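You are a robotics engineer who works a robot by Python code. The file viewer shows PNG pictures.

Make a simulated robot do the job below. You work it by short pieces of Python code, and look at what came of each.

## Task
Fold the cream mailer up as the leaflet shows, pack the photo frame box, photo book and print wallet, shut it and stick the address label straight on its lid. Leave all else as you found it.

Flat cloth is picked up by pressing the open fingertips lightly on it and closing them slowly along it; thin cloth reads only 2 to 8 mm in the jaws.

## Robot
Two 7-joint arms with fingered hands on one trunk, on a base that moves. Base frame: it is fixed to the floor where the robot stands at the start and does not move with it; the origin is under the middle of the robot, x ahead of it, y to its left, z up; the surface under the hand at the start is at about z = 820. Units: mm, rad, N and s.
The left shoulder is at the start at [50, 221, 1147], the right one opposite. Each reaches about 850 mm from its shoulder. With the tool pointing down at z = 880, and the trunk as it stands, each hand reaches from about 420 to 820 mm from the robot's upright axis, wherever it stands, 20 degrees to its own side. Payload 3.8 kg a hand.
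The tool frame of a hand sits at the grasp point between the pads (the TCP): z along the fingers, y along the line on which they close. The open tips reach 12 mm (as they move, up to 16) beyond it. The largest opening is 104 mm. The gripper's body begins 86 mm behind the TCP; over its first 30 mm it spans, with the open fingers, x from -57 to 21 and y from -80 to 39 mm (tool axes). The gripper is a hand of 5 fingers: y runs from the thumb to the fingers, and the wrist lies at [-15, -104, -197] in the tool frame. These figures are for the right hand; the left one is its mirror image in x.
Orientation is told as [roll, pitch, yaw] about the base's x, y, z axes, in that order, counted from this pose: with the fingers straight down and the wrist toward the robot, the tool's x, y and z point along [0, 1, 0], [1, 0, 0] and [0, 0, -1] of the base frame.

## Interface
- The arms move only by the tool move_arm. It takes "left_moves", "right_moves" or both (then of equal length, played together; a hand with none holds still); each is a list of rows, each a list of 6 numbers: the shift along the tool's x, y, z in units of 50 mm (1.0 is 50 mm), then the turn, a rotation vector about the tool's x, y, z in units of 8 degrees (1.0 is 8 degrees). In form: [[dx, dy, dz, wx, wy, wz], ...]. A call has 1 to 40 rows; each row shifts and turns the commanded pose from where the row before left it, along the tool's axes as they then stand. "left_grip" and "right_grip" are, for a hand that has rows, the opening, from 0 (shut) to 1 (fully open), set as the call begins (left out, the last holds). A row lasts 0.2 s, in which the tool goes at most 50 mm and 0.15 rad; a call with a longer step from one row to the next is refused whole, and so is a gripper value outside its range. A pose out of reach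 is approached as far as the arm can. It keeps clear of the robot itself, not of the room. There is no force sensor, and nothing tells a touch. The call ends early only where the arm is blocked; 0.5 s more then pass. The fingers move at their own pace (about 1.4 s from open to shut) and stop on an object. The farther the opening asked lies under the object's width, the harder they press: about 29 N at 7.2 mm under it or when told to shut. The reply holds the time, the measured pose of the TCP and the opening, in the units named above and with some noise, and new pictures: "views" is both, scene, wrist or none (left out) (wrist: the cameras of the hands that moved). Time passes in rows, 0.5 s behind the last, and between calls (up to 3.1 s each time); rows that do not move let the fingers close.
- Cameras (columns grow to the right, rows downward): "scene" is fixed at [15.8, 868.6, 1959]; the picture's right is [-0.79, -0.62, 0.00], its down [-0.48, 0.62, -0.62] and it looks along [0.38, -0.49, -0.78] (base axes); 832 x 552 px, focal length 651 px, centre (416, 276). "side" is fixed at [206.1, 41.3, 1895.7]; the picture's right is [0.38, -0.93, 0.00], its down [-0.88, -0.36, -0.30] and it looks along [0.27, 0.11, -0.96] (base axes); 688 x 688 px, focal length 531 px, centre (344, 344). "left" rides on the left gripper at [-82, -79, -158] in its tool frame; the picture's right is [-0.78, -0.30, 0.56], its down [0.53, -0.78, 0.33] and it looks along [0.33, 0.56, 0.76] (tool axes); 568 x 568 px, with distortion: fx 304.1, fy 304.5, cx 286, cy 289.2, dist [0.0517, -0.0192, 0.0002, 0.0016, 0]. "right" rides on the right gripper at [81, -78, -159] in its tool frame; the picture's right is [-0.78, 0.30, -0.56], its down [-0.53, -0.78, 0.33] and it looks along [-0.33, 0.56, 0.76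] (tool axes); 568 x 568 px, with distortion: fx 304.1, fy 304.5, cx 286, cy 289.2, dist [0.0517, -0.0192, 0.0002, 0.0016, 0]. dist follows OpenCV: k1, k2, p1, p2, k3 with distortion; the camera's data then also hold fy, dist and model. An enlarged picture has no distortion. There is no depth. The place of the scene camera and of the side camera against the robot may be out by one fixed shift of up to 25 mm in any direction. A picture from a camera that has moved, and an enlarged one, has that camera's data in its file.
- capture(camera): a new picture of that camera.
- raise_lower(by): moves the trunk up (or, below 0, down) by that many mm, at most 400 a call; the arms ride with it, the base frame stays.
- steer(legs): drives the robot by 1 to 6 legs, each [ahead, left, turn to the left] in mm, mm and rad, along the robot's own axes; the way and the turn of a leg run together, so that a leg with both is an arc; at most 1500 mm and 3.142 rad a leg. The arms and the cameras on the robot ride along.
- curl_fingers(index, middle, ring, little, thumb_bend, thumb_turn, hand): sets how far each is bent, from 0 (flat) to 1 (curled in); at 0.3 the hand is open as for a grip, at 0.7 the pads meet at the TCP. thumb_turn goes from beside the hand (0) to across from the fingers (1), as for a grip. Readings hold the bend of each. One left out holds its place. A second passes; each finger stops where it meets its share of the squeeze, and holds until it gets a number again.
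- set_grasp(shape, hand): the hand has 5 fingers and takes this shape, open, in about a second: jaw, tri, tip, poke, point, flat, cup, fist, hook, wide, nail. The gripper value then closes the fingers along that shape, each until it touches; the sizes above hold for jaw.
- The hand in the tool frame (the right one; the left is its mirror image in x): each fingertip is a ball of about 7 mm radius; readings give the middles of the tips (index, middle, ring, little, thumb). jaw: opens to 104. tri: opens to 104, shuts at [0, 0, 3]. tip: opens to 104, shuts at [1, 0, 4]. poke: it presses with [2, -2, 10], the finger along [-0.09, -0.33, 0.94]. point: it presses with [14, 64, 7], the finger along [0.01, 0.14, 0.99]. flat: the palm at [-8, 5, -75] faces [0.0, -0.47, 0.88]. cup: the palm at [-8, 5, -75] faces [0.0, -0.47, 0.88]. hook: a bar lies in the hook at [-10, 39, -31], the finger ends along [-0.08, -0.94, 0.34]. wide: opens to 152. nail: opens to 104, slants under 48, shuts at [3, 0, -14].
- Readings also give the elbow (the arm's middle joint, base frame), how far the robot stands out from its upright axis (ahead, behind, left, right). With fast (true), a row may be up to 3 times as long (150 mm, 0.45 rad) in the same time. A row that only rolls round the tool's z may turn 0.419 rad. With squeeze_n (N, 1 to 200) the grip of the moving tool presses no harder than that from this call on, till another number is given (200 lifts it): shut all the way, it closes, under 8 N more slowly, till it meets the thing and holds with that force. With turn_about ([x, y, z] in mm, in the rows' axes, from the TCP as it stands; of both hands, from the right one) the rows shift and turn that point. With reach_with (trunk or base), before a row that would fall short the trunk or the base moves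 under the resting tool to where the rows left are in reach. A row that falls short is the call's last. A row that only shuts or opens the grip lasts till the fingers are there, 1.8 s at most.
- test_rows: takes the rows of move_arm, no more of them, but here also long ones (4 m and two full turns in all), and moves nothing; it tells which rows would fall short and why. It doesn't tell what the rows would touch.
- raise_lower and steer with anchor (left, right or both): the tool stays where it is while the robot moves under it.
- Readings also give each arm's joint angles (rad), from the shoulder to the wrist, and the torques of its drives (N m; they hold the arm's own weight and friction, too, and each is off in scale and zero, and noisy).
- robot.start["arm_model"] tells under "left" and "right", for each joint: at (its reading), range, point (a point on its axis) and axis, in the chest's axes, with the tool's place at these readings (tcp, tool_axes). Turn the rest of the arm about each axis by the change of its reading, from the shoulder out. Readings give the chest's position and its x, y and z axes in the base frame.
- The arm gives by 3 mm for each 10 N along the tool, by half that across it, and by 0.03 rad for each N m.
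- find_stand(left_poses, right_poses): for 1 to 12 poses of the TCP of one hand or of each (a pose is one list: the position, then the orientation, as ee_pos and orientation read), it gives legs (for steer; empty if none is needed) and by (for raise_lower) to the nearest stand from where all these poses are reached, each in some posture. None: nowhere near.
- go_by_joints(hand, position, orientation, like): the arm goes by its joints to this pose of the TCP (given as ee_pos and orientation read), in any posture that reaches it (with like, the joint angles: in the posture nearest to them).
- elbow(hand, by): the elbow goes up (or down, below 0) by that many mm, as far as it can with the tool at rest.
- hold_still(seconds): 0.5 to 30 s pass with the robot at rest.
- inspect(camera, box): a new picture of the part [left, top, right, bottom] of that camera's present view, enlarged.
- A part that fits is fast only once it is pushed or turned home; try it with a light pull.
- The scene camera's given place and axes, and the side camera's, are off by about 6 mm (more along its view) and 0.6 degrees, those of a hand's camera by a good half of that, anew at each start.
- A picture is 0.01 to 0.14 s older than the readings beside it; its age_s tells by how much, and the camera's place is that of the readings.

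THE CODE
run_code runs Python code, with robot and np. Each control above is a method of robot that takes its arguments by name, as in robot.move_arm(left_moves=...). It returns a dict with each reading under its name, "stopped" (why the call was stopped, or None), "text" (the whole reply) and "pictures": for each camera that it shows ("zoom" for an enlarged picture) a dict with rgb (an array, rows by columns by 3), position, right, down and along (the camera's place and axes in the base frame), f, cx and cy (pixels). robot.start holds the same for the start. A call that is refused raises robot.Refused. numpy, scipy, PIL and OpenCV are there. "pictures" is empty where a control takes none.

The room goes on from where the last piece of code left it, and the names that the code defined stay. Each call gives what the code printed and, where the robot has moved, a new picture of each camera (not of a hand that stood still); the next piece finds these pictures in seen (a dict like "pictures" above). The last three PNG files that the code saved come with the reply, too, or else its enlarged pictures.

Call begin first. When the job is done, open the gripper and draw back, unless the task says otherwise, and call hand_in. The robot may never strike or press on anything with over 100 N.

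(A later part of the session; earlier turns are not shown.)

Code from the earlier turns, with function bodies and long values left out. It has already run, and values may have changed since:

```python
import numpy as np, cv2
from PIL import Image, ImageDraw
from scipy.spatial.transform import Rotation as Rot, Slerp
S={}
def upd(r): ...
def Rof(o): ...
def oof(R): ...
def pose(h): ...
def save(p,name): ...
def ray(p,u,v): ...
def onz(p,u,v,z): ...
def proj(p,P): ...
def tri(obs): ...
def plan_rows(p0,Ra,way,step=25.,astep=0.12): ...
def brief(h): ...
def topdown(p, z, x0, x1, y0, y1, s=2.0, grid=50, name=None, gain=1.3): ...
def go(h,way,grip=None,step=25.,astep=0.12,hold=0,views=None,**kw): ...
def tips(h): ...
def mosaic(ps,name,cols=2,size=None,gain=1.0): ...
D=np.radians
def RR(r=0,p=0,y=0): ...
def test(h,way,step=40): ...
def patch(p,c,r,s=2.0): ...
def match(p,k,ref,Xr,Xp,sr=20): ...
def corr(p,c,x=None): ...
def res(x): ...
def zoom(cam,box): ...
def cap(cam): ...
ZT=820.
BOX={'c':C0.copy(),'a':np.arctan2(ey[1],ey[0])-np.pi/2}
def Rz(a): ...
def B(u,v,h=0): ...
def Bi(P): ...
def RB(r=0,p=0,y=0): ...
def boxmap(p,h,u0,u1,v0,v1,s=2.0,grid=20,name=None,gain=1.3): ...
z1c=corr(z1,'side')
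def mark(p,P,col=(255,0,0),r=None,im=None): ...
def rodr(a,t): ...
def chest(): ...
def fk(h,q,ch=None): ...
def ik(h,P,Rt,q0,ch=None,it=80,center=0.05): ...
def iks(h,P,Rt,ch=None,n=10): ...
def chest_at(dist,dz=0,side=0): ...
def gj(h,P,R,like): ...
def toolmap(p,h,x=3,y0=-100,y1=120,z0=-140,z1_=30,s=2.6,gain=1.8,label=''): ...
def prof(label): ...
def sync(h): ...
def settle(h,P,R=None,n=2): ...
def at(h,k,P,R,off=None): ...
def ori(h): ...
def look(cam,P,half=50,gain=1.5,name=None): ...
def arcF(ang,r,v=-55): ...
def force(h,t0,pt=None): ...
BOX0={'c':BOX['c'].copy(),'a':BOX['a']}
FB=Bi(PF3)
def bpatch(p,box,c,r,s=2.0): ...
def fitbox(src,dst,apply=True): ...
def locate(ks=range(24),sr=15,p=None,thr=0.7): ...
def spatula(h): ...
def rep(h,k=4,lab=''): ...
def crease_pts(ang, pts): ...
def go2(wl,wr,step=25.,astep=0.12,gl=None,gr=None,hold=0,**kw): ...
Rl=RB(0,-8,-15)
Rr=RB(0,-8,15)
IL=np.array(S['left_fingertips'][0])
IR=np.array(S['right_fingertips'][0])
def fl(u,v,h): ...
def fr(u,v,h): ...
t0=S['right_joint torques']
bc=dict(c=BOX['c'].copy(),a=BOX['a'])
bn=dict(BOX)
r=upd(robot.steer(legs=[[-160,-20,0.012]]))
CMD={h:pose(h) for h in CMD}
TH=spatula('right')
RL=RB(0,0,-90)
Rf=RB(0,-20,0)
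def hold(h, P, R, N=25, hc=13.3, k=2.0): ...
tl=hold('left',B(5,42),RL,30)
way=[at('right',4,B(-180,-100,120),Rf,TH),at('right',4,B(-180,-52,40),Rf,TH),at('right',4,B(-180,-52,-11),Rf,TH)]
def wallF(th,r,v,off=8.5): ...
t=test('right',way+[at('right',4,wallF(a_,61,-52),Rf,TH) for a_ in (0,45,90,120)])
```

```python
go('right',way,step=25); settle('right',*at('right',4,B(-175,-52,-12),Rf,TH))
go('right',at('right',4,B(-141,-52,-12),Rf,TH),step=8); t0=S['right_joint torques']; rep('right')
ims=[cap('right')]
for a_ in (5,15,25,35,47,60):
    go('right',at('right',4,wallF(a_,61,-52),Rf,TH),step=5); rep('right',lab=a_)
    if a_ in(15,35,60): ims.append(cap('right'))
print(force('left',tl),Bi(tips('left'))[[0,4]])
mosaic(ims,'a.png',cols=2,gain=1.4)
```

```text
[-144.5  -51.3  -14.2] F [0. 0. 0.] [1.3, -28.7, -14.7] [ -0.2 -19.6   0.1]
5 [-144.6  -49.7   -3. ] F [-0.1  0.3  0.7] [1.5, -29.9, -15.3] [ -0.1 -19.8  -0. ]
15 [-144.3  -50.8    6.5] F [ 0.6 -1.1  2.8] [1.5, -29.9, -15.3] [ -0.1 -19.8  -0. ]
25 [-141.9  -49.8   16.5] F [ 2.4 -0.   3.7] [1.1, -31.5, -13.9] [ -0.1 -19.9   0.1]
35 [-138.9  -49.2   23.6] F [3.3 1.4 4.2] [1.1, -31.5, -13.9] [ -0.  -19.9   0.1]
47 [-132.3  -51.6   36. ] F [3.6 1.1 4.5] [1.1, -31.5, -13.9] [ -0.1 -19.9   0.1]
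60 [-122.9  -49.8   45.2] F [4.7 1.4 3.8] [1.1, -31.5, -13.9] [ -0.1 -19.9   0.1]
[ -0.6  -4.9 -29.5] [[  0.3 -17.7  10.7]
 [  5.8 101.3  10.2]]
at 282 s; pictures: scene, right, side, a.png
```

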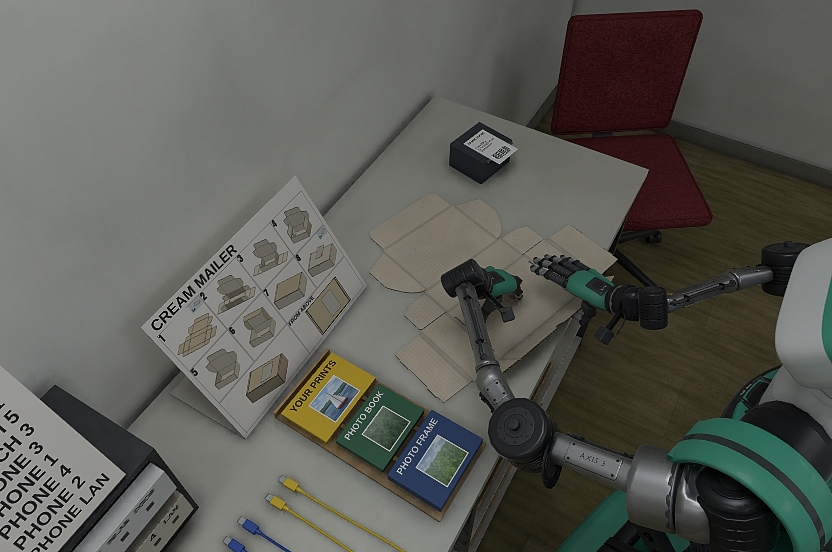

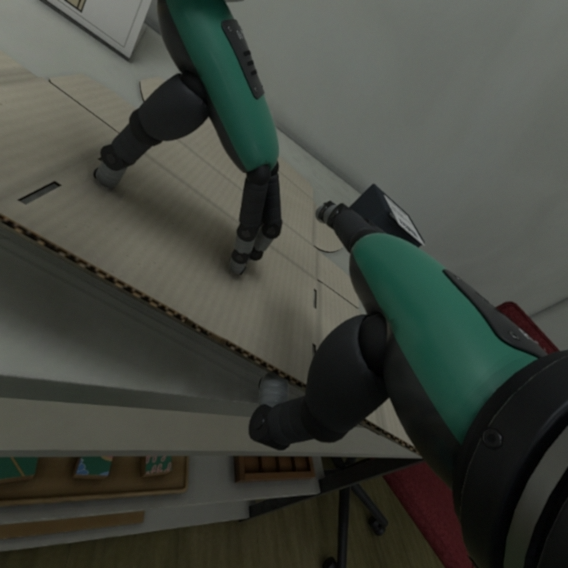

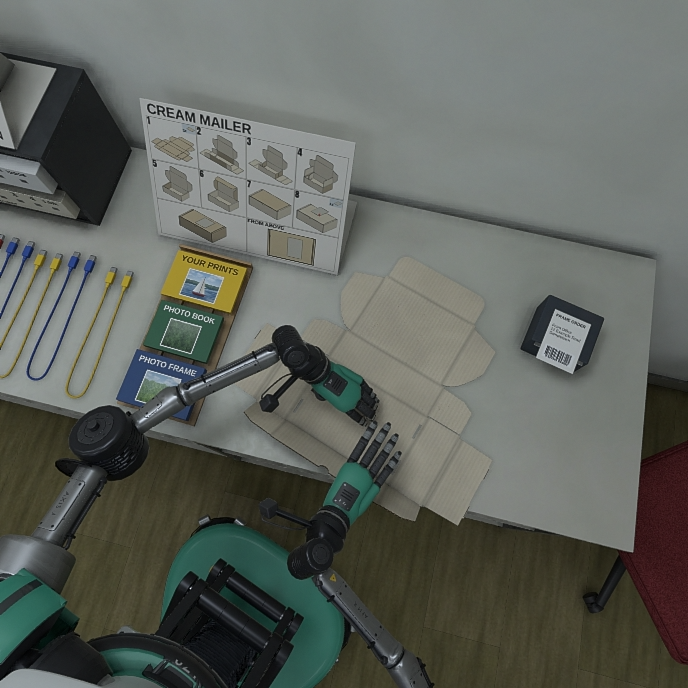

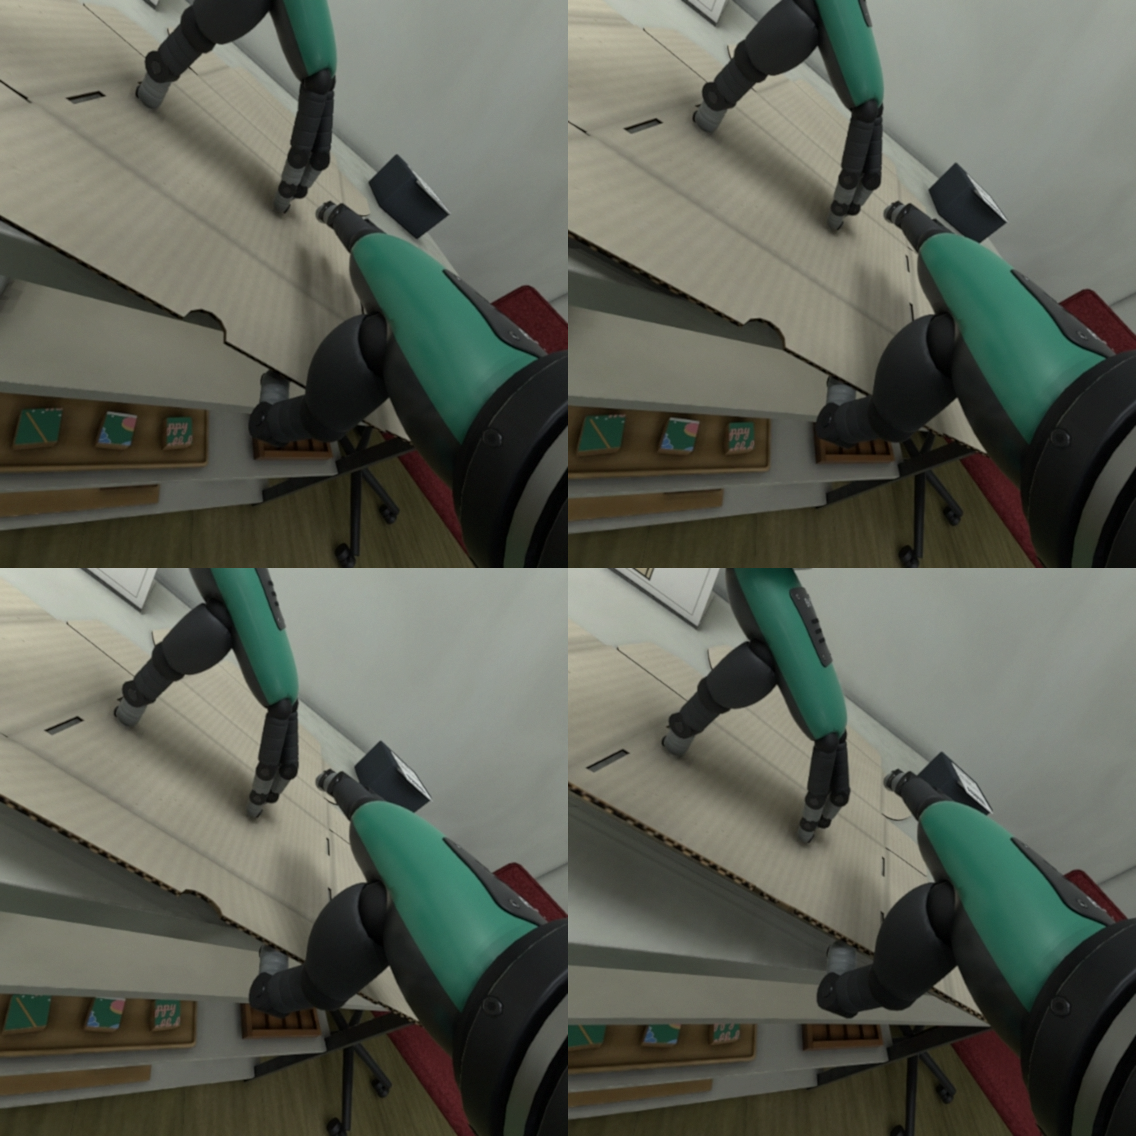

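```python
A=dict(front=0,back=0,lid=0,tuck=0,dustL=0,dustR=0,eFL=0,eFR=0,eBL=0,eBR=0,sL=0,sR=0,s1L=0,s1R=0,s2L=0,s2R=0)
def Th(p,ax,deg):
    R=rodr(np.array(ax,float),D(deg)); T=np.eye(4); T[:3,:3]=R; p=np.array(p,float); T[:3,3]=p-R@p; return T
HH=2.0
def frames(A):
    T={}
    T['floor']=np.eye(4)
    T['front']=Th([-79,0,HH],[0,1,0],A['front']); T['back']=Th([79,0,HH],[0,-1,0],A['back'])
    T['lid']=T['back']@Th([152,0,HH],[0,-1,0],A['lid']); T['tuck']=T['lid']@Th([306,0,HH],[0,-1,0],A['tuck'])
    for s,n in ((1,'L'),(-1,'R')):
        T['dust'+n]=T['lid']@Th([0,s*112,HH],[s,0,0],A['dust'+n])
        T['eF'+n]=T['front']@Th([0,s*120,HH],[s,0,0],A['eF'+n]); T['eB'+n]=T['back']@Th([0,s*120,HH],[s,0,0],A['eB'+n])
        T['s'+n]=Th([0,s*124,HH],[s,0,0],A['s'+n]); T['s1'+n]=T['s'+n]@Th([0,s*196.5,HH],[s,0,0],A['s1'+n]); T['s2'+n]=T['s1'+n]@Th([0,s*203.5,HH],[s,0,0],A['s2'+n])
    return T
POLY={'floor':[(-79,-124),(79,-124),(79,124),(-79,124)],'front':[(-79,-120),(-152,-120),(-152,-11),(-141,0),(-152,11),(-152,120),(-79,120)],'back':[(79,-120),(152,-120),(152,120),(79,120)],
 'lid':[(152,-112),(306,-112),(306,112),(152,112)],'tuck':[(306,-107),(358,-107),(373,-92),(373,92),(358,107),(306,107)]}
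for s,n in ((1,'L'),(-1,'R')):
    m=lambda L:[(u,s*v) for u,v in L]
    POLY['dust'+n]=m([(154,112),(160,130),(178,150),(220,176),(277,176),(299,112)])
    POLY['eF'+n]=m([(-82,120),(-82,195),(-134,195),(-146,170),(-150,120)]); POLY['eB'+n]=m([(82,120),(82,195),(134,195),(146,170),(150,120)])
    POLY['s'+n]=m([(-80,124),(-80,196.5),(80,196.5),(80,124)]); POLY['s1'+n]=m([(-76,196.5),(-76,203.5),(76,203.5),(76,196.5)]); POLY['s2'+n]=m([(-76,203.5),(-73,273.5),(73,273.5),(76,203.5)])
def PP(name,u,v,w=HH,A_=None):
    q=frames(A if A_ is None else A_)[name]@np.array([u,v,w,1.]); return B(*q[:3])
def overlay(p,A_=None,col=(255,0,0),im=None,names=None):
    T=frames(A if A_ is None else A_); I=Image.fromarray(np.asarray(p['rgb'] if im is None else im).astype(np.uint8)); d=ImageDraw.Draw(I)
    for k,pl in POLY.items():
        if names and k not in names: continue
        Q=[B(*(T[k]@np.array([u,v,HH,1.]))[:3]) for u,v in pl+pl[:1]]
        for a,b in zip(Q[:-1],Q[1:]):
            L=np.array([a+(b-a)*t for t in np.linspace(0,1,7)])
            if ((L-p['position'])@p['along']).min()<30: continue
            d.line([tuple(x) for x in proj(p,L)],fill=col,width=1)
    return np.array(I)
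def fan(p,key,vals,names=None,im=None):
    cols=[(255,0,0),(0,200,0),(0,0,255),(255,0,255),(0,200,200)]
    for v,c in zip(vals,cols): im=overlay(p,{**A,key:v},c,im,names or [key])
    return im
for a_ in (75,88,100):
    go('right',at('right',4,wallF(a_,58,-52),Rf,TH),step=5); rep('right',lab=a_)
z=look('scene',B(-90,0,40),130); i1=fan(z,'front',(80,90,100))
go('right',[at('right',4,wallF(a_,58,-52),Rf,TH) for a_ in (85,70,55,45)],step=8); rep('right')
z=look('scene',B(-90,0,40),130); i2=fan(z,'front',(60,70,80))
mosaic([i1,i2],'a.png',cols=2)
```

```text
75 [-107.4  -50.4   52.9] F [6.5 1.3 1.4] [1.1, -31.5, -13.9] [ -0.  -19.8   0.1]
88 [-95.3 -49.8  58.5] F [7.3 0.9 0.9] [1.2, -30.8, -14.7] [ -0.  -19.8   0.1]
100 [-83.1 -50.5  59.1] F [ 8.3  1.2 -0.2] [1.2, -30.8, -14.7] [  0.  -19.8  -0. ]
 [-131.1  -51.1   35.6] F [ 3.   0.5 -2.3] [0.9, -29.2, -15.0] [ -0.1 -19.6   0. ]
at 290 s; pictures: scene, right, side, a.png
```

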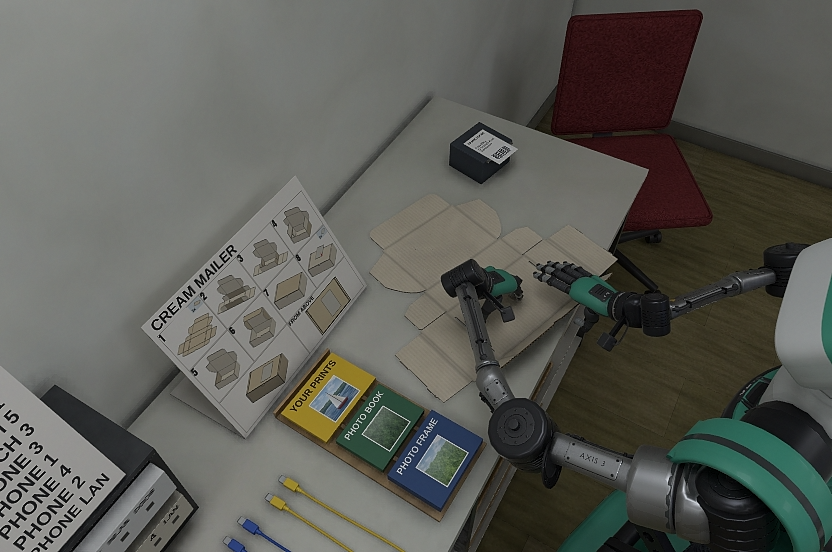

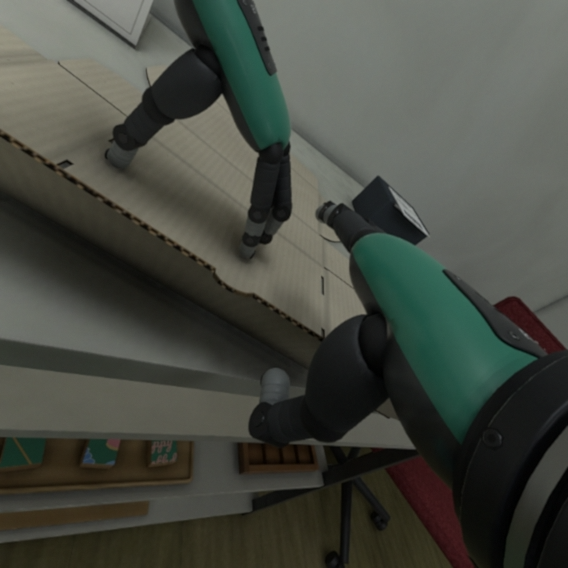

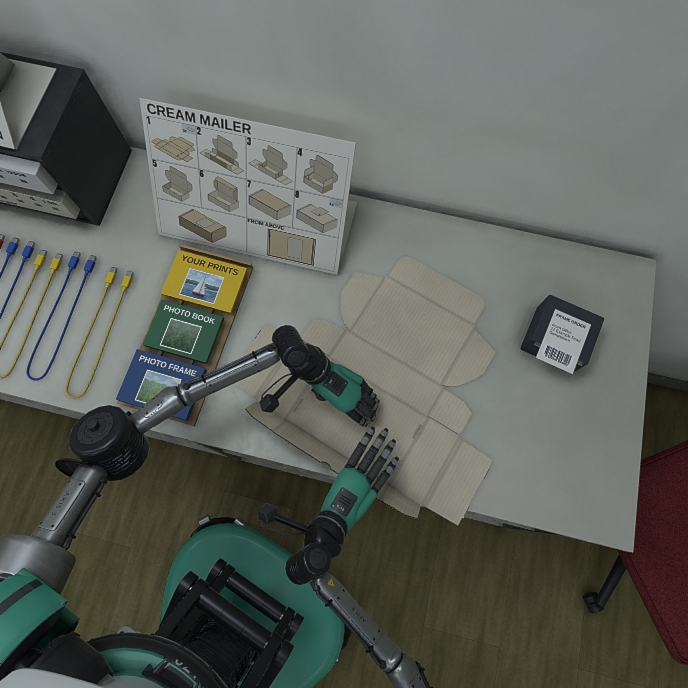

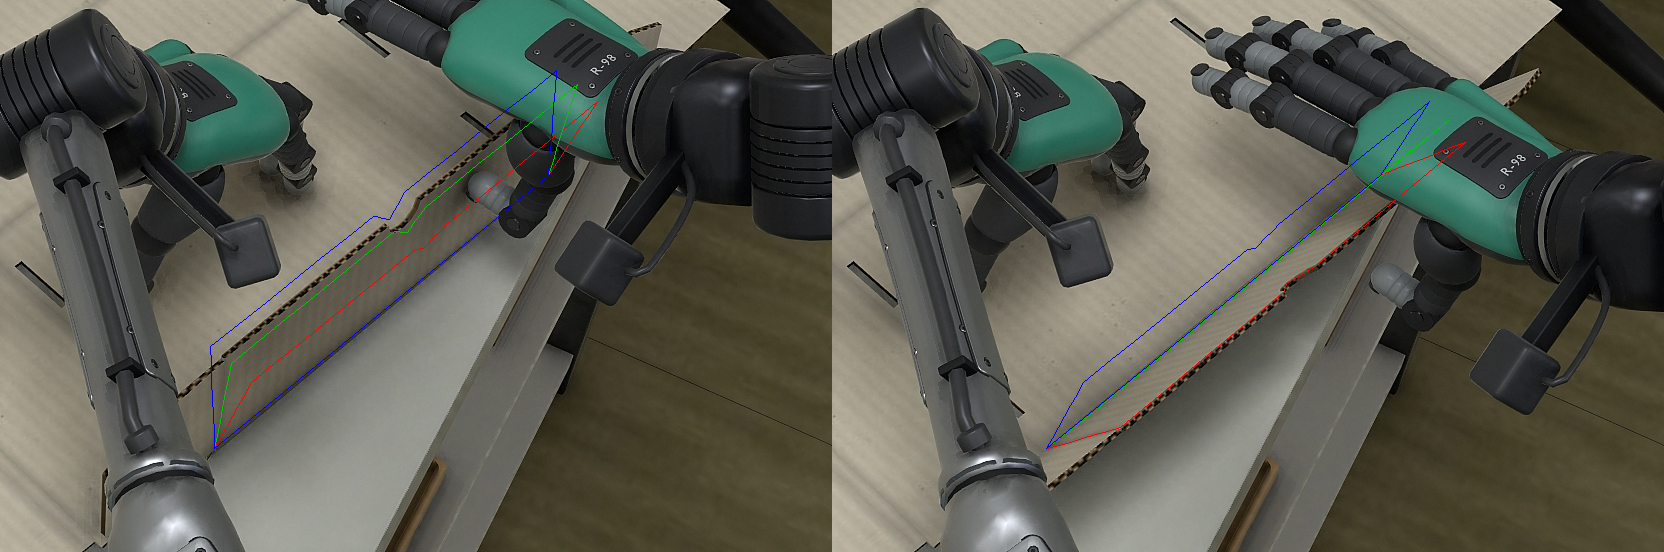

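```python
go('right',[at('right',4,wallF(a_,58,-54),Rf,TH) for a_ in (60,75,90,100,110,120)],step=8); rep('right')
go('right',[at('right',4,wallF(a_,58,-54),Rf,TH) for a_ in (126,131)],step=5); rep('right')
z=look('scene',B(-70,0,40),130); i1=fan(z,'front',(115,125,135))
go('right',[at('right',4,wallF(a_,58,-54),Rf,TH) for a_ in (120,105,90,75,65)],step=8); rep('right')
z=look('scene',B(-70,0,40),130); i2=fan(z,'front',(80,90,100))
mosaic([i1,i2],'a.png',cols=2)
```

```text
[-63.3 -53.   54. ] F [ 8.4  0.7 -0.5] [0.9, -31.6, -15.2] [ -0.  -19.5   0.1]
 [-53.5 -54.2  49.6] F [ 7.8  0.5 -0.6] [0.9, -31.6, -15.2] [ -0.1 -19.6   0.1]
 [-114.9  -52.6   48.9] F [ 1.6  0.1 -0.4] [1.6, -29.2, -15.0] [ -0.2 -19.7   0. ]
at 299 s; pictures: scene, right, side, a.png
```

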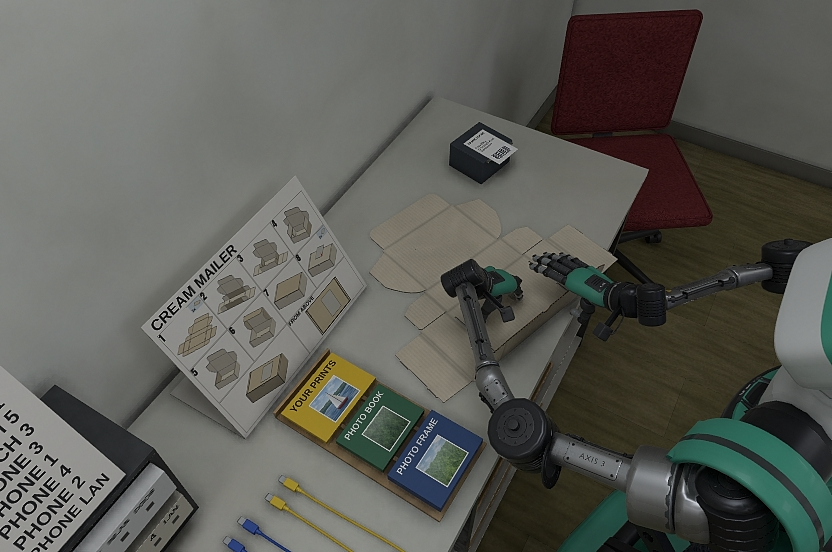

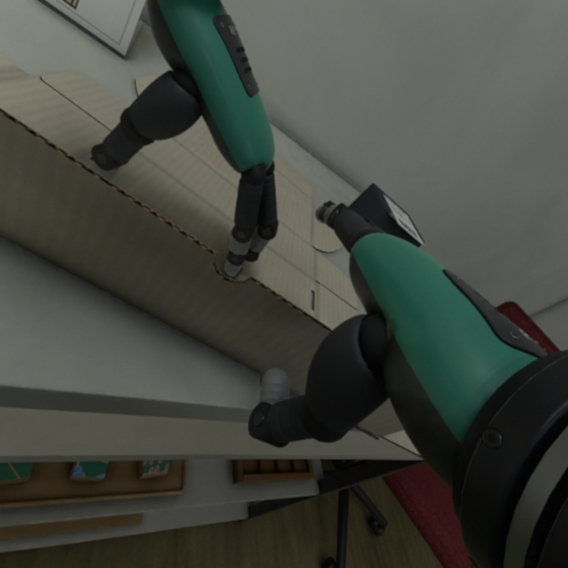

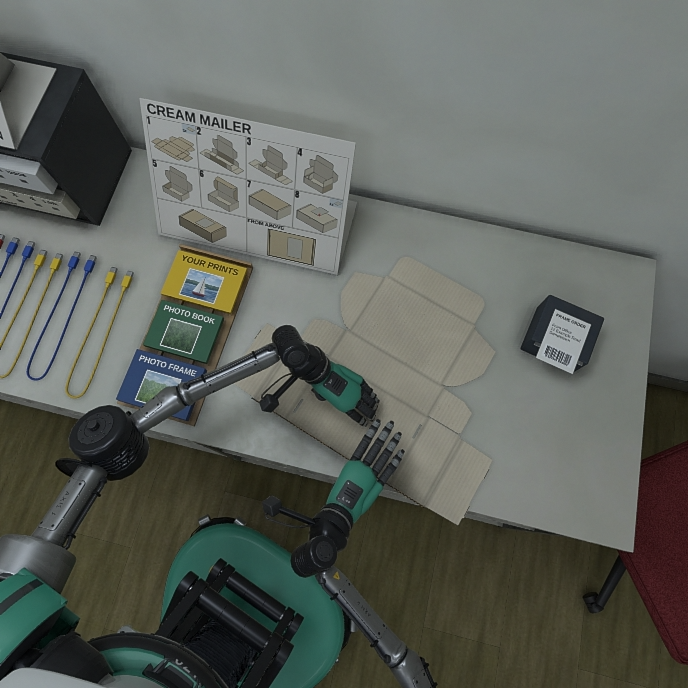

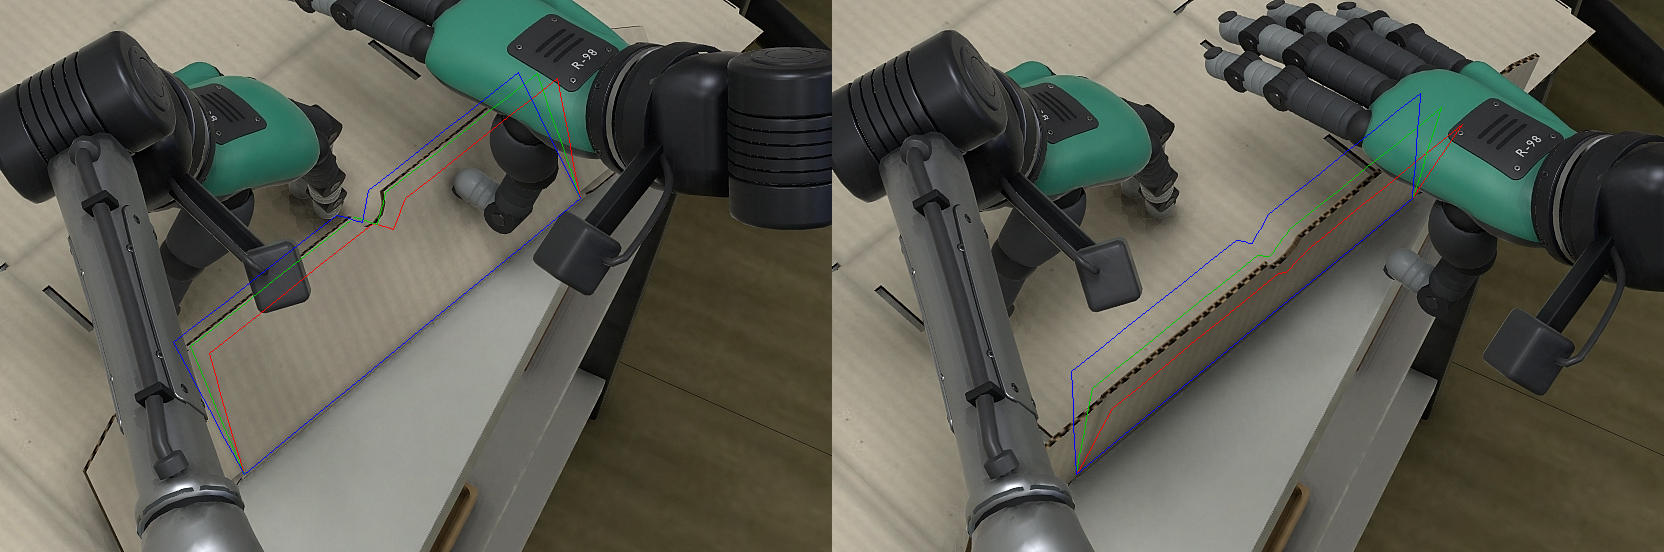

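```python
go('right',[at('right',4,wallF(a_,58,-54),Rf,TH) for a_ in (80,95,110,120,130,136)],step=8); rep('right')
go('right',[at('right',4,wallF(a_,58,-54),Rf,TH) for a_ in (120,105,90,75)]+[at('right',4,B(-125,-56,60),Rf,TH),at('right',4,B(-150,-120,150),Rf,TH)],step=10)
go('left',(CMD['left'][0]+[0,0,40],None),step=8)
p=locate(ks=[0,1,2,3,5,7,9,10,11,12,13,14,15,16,19,20,22])
z=look('scene',B(-70,0,40),130); i1=fan(z,'front',(85,90,95))
z=look('side',B(-70,-60,40),100); i2=fan(z,'front',(85,90,95))
mosaic([i1,i2],'a.png',cols=2)
```

```text
[-49.4 -51.4  47.4] F [ 8.5  1.2 -0.4] [1.0, -30.8, -15.3] [  0.  -19.5   0.1]
locate n 11 shift [ 0.9 -1. ] turn 0.25 res 0.7 -> [380.4  87.5] -10.25
at 310 s; pictures: scene, right, left, side, a.png
```

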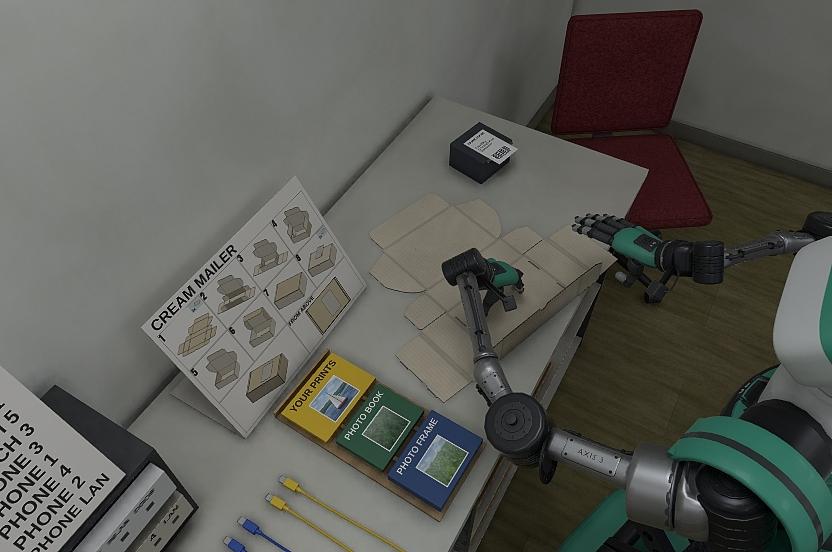

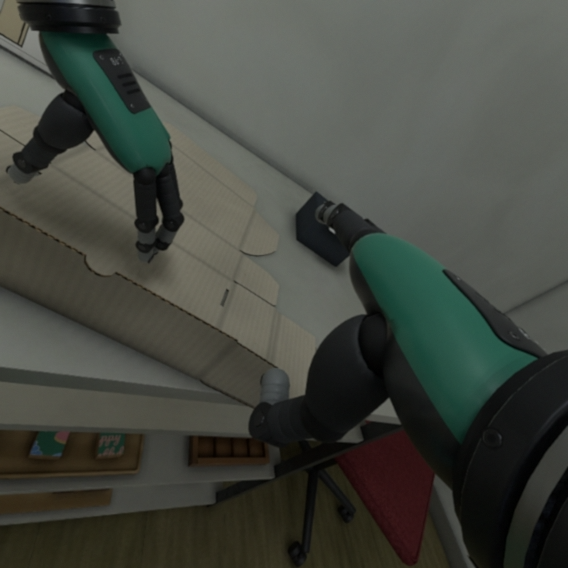

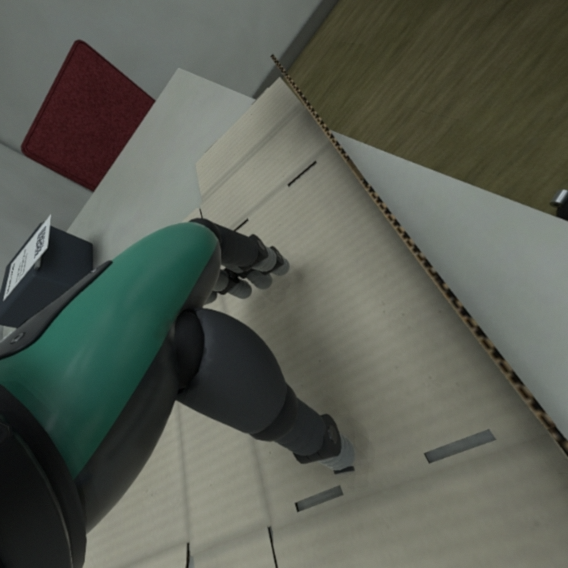

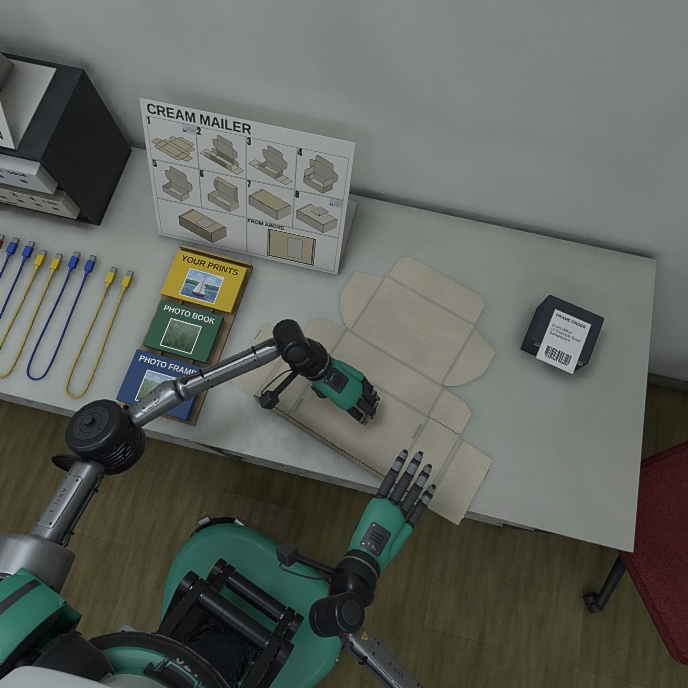

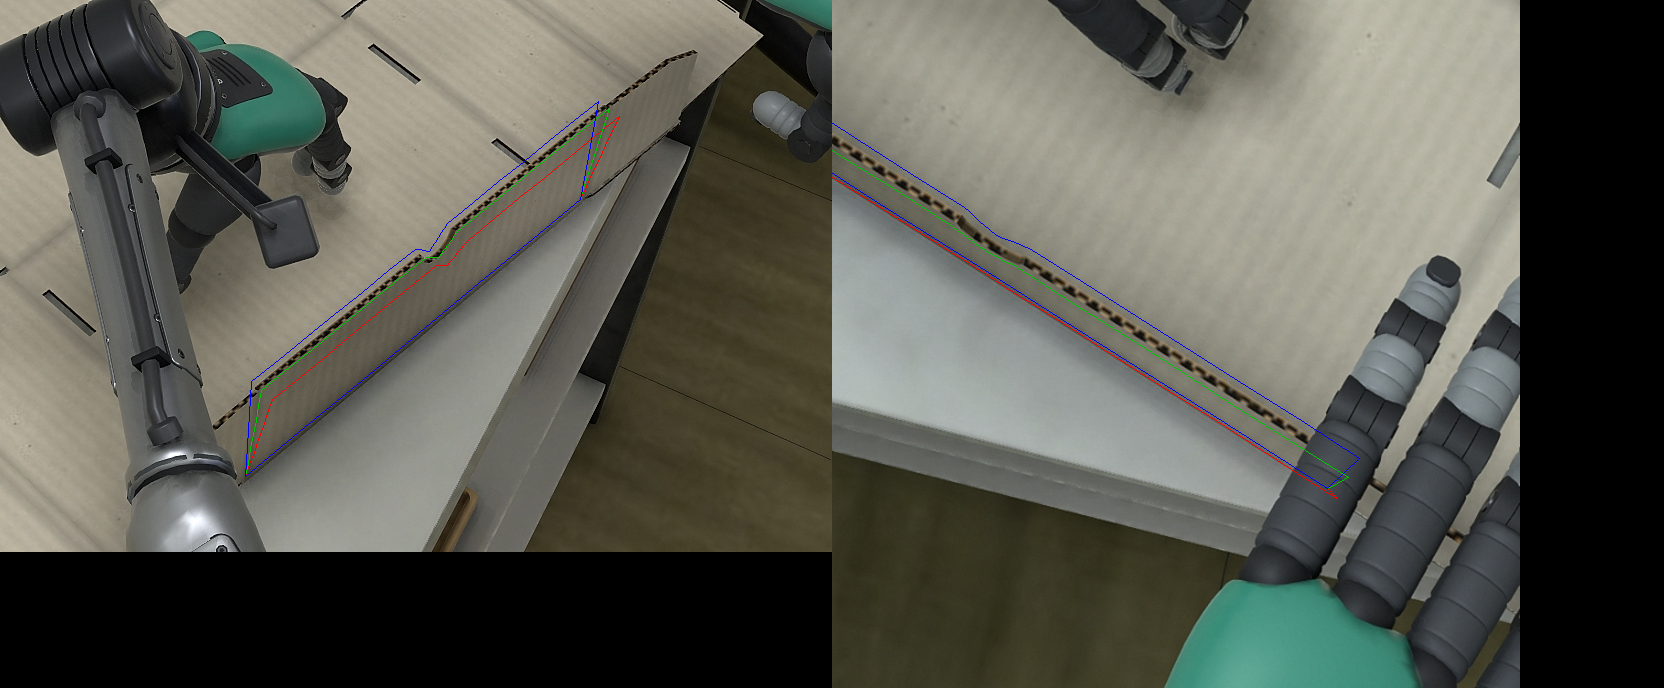

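```python
A['front']=91
go('right',[(B(-200,-380,180),RB(0,-20,10))],step=30)
go('left',[(B(0,42,150),RL),(B(-79,45,130),RB())],step=25)
go('left',(CMD['left'][0],None),grip=0.4)
def boxpose(c,a): return dict(c=np.array(c,float),a=D(a))
def inbox(bx,u,v,h,r=0,p=0,y=0): return (np.r_[bx['c'],ZT]+Rz(bx['a'])@np.array([u,v,h],float), Rz(bx['a'])@RR(r,p,y))
seq=[boxpose((378,88),-20),boxpose((345,95),-28),boxpose((345,95),-45),boxpose((345,95),-65),boxpose((355,85),-82),boxpose((412,40),-90)]
wayT=[inbox(b,-78,45,48) for b in seq]
print(test('left',[(B(-78,45,48),RB())]+wayT)[:200])
go('left',(B(-78,45,70),RB()),step=15); settle('left',B(-78,45,48),RB())
go('left',(CMD['left'][0],None),grip=0.0,hold=2,squeeze_n=200); print(S['left_width'],S['left_fingertips'])
p=locate(ks=[0,1,2,3,5,7,9,10,11,12,13,14,15,16,19,20,22])
save(look('left',B(-79,45,50),60),'a.png')
```

```text
every row is in reach
left fingertips at the last pose, as now bent (base frame): [[451.0, 90.0, 866.0], [468.0, 90.0, 866.0], [485.0, 90.0, 869.0], [499.0, 87.0, 882.0], [457.0, 146.0, 867.0]]
0.8 [[-5.3, 5.4, 2.8], [10.6, 4.4, 2.7], [28.1, 3.0, -0.5], [43.4, 4.2, -12.2], [-0.8, -7.3, 2.0]]
locate n 6 shift [2.6 6.8] turn 5.12 res 1.1 -> [384.2  93.7] -5.13
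at 322 s; pictures: scene, right, left, side, a.png
```

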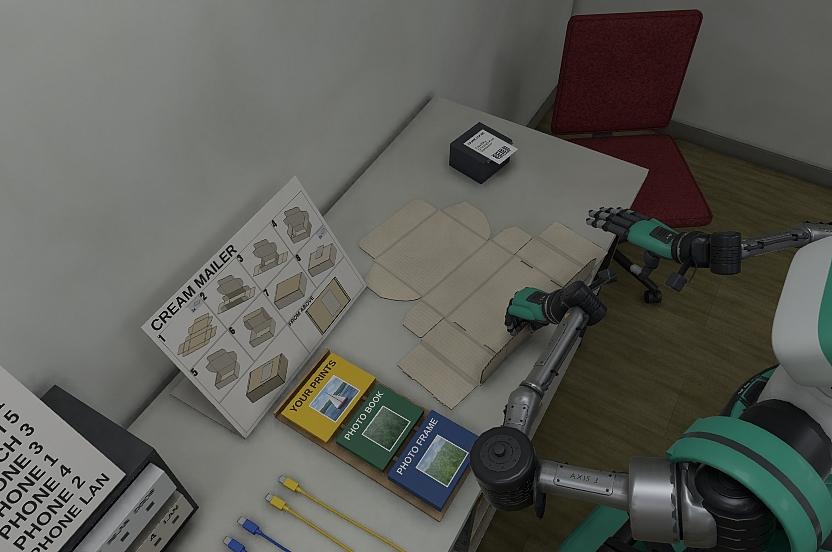

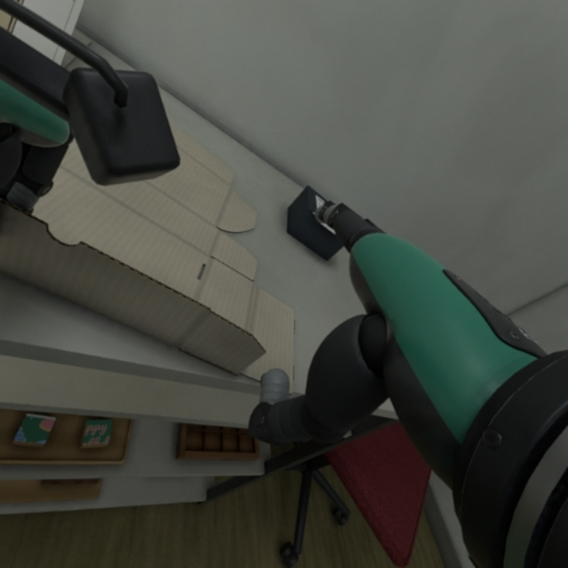

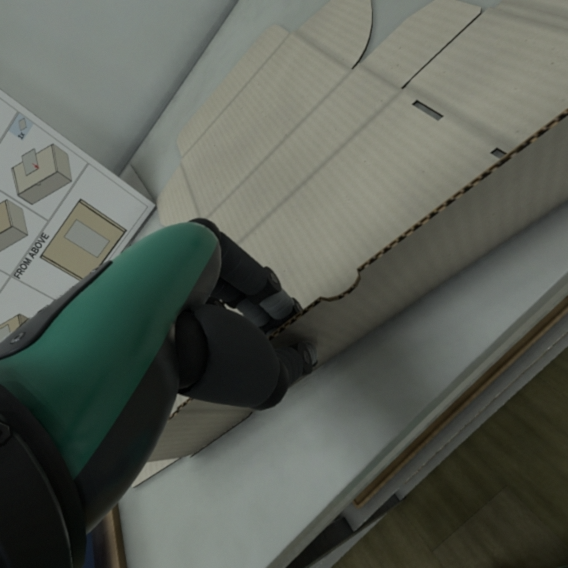

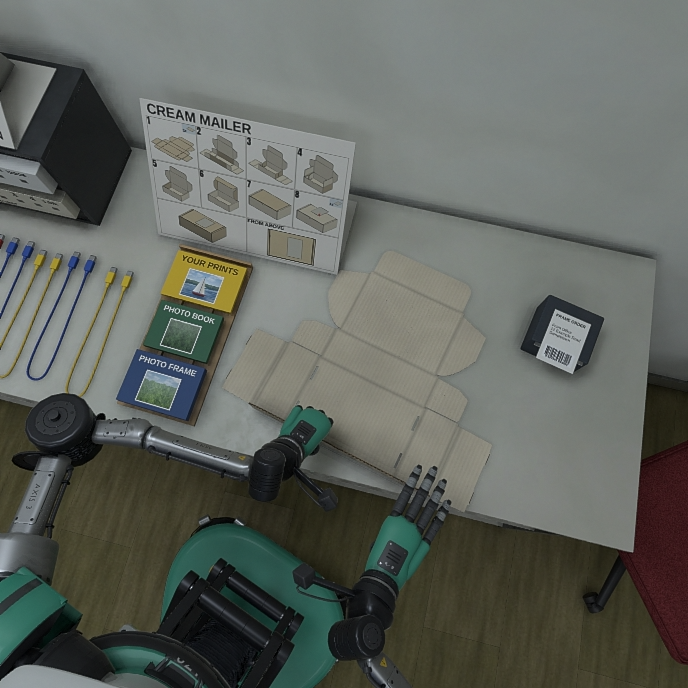

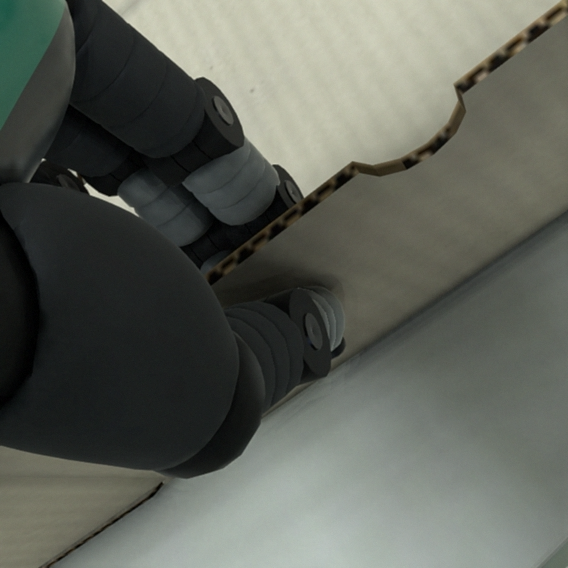

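```python
KS=[0,1,2,3,5,7,9,10,11,12,13,14,15,16,19,20,22]
def carry(h,bx,step=10,astep=0.05,loc=True,sr=25):
    p,R=CMD[h]; q=Bi(p); Rr_=Rz(-BOX['a'])@R
    tg=(np.r_[bx['c'],ZT]+Rz(bx['a'])@q,Rz(bx['a'])@Rr_)
    t=test(h,tg)
    if not t.startswith('every'): print(t[:300]); return False
    go(h,tg,step=step,astep=astep); BOX['c']=bx['c'].copy(); BOX['a']=bx['a']
    if loc: locate(ks=KS,sr=sr)
    return True
locate(ks=KS)
for b in seq[:3]:
    if not carry('left',b): break
print(S['left_fingertips'])
```

```text
locate n 13 shift [0. 0.] turn 0.00 res 0.0 -> [384.2  93.7] -5.13
locate failed
locate failed
locate failed
[[-5.1, 6.6, 5.1], [10.9, 1.9, 3.1], [27.4, -2.2, -2.7], [43.4, 4.2, -12.2], [-2.1, -6.1, 2.2]]
at 327 s; pictures: scene, left, side, 431_zoom.png, 434_zoom.png, 437_zoom.png
```

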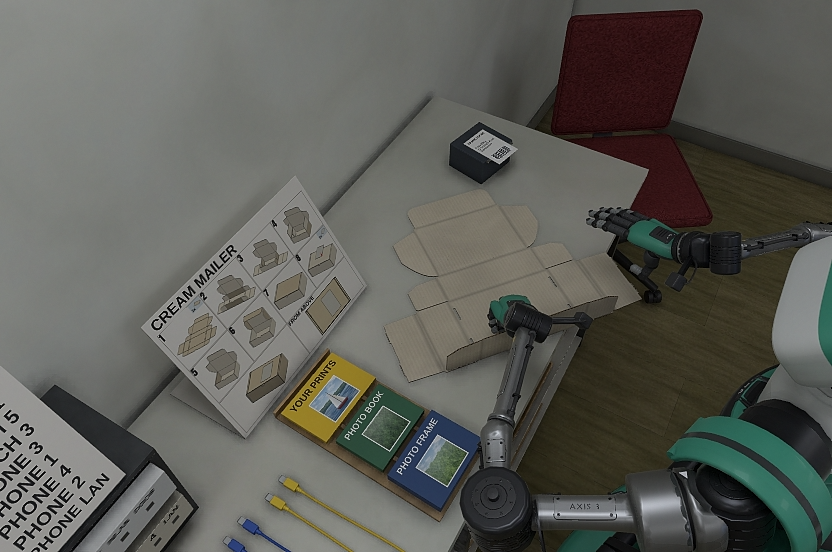

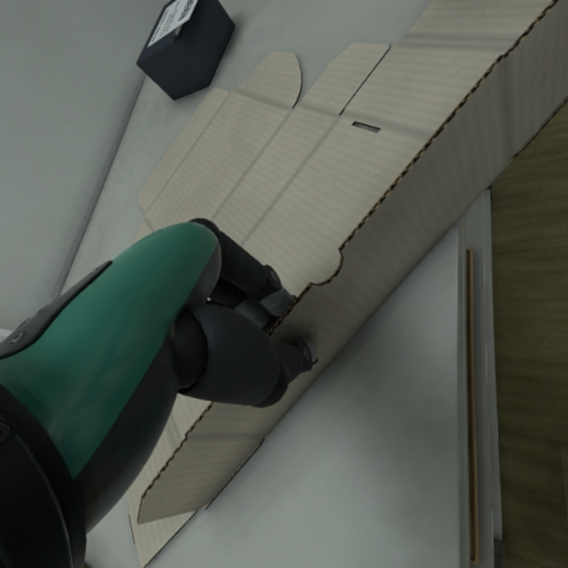

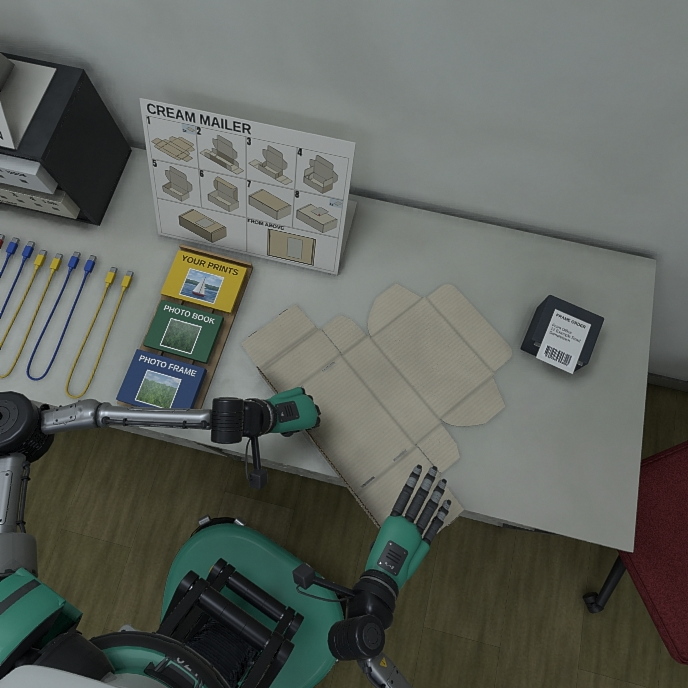

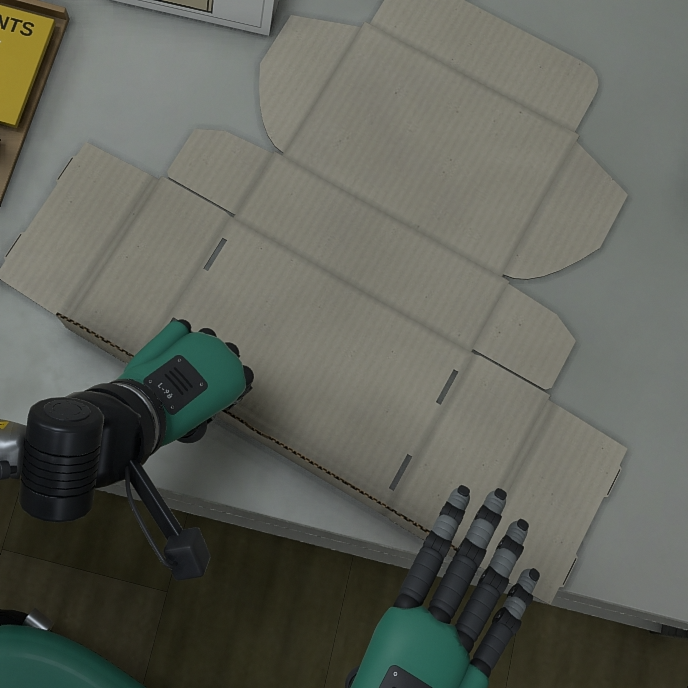

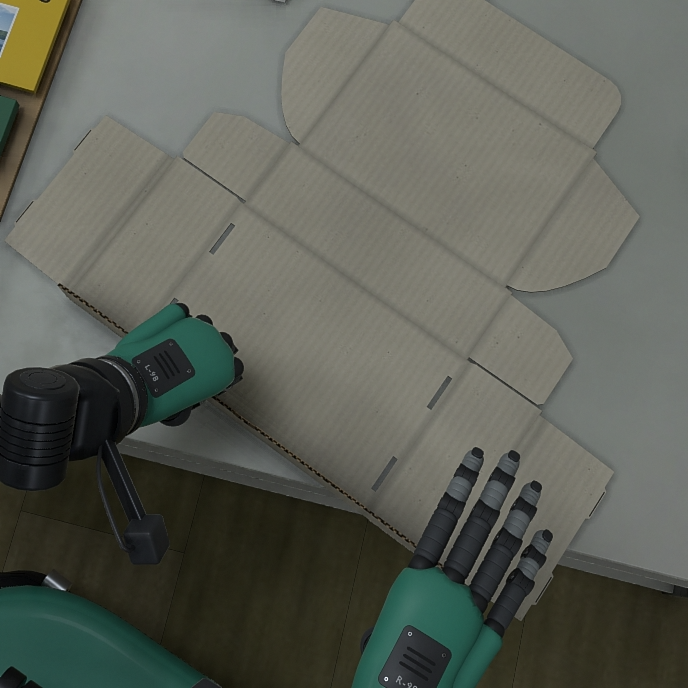

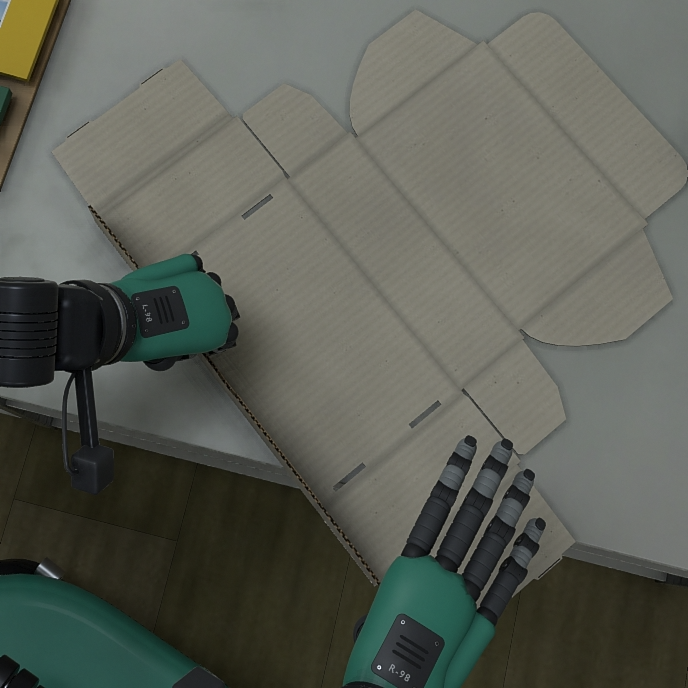

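```python
REFP={k:bpatch(z1c,BOX0,FB[k],19)[0] for k in range(24)}
def _try(p,box,ks,sr,thr):
    src=[];dst=[]
    for k in ks:
        im,ok=bpatch(p,box,FB[k],19+sr)
        m=cv2.matchTemplate(im,REFP[k],cv2.TM_CCOEFF_NORMED); _,v,_,(a,b)=cv2.minMaxLoc(m)
        if v>thr and ok>0.6 and 0<a<m.shape[1]-1 and 0<b<m.shape[0]-1: src.append(FB[k]); dst.append(FB[k]+[sr-b/2,sr-a/2,0])
    while len(src)>2:
        t,th,rs=fitbox(src,dst,False)
        if rs.max()<2: break
        i=int(rs.argmax()); src.pop(i); dst.pop(i)
    if len(src)==2 and fitbox(src,dst,False)[2].max()>1.5: return [],[]
    return src,dst
def locate(ks=None,sr=20,thr=0.65,piv=(0,0),angs=(0,),cam='side',p=None):
    ks=KS if ks is None else ks
    if p is None: p=look(cam,B(40,0,0),330,gain=1) if cam in('side','scene') else cap(cam)
    best=None
    for da in angs:
        pv=np.array([piv[0],piv[1],0.]); a=BOX['a']+D(da); bx=dict(a=a,c=(B(*pv)-Rz(a)@pv)[:2])
        s,d=_try(p,bx,ks,sr,thr)
        if best is None or len(s)>len(best[0]): best=(s,d,bx)
    if len(best[0])<2: print('locate failed'); return None
    old=(BOX['c'].copy(),BOX['a']); BOX.update(best[2]); fitbox(best[0],best[1])
    s,d=_try(p,BOX,ks,6,thr)
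    if len(s)>=2: t,th,rs=fitbox(s,d)
    print('locate n',len(s),'moved',BOX['c']-old[0],'turn %.1f'%np.degrees(BOX['a']-old[1]),'->',BOX['c'],'%.2f'%np.degrees(BOX['a'])); return p
p=locate(piv=(-79,45),angs=range(-4,22,4))
print(Bi(pose('left')[0]),ori('left'))
save(overlay(cap('side')),'a.png')
```

```text
locate n 13 moved [19.8  7.9] turn 15.2 -> [364.8 102.9] -29.85
[-76.3  45.2  51.3] [  0.1   0.  -20.2]
at 327 s; pictures: a.png
```

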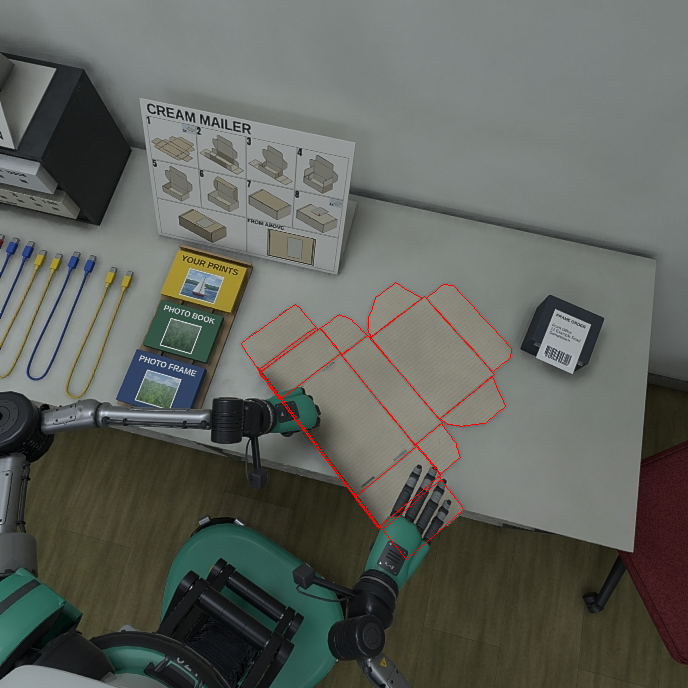

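```python
for b in (boxpose((352,105),-42),boxpose((355,105),-58),boxpose((385,75),-74)):
    if not carry('left',b,loc=False): break
    p=locate(piv=(-79,45),angs=(0,4,8,-4)); print(ori('left'),S['left_fingertips'][:3])
    if p is None: break
save(overlay(cap('side')),'a.png')
```

```text
locate n 11 moved [-0.5 -0.4] turn -0.9 -> [351.5 104.6] -42.86
[  0.1  -0.3 -19.3] [[-5.1, 6.6, 5.1], [11.6, 3.1, 2.8], [27.4, -2.2, -2.7]]
locate n 12 moved [-3.2  1.5] turn -1.6 -> [351.8 106.5] -59.62
[ -0.   -0.4 -17.6] [[-6.4, 6.6, 3.8], [12.3, 2.2, 2.6], [25.7, -1.8, -2.5]]
locate n 11 moved [-3.3 -1.2] turn -1.9 -> [381.7  73.8] -75.94
[  0.   0. -16.] [[-6.0, 6.6, 3.5], [9.7, 2.8, 3.2], [27.6, -1.1, -0.9]]
at 331 s; pictures: scene, left, side, a.png
```

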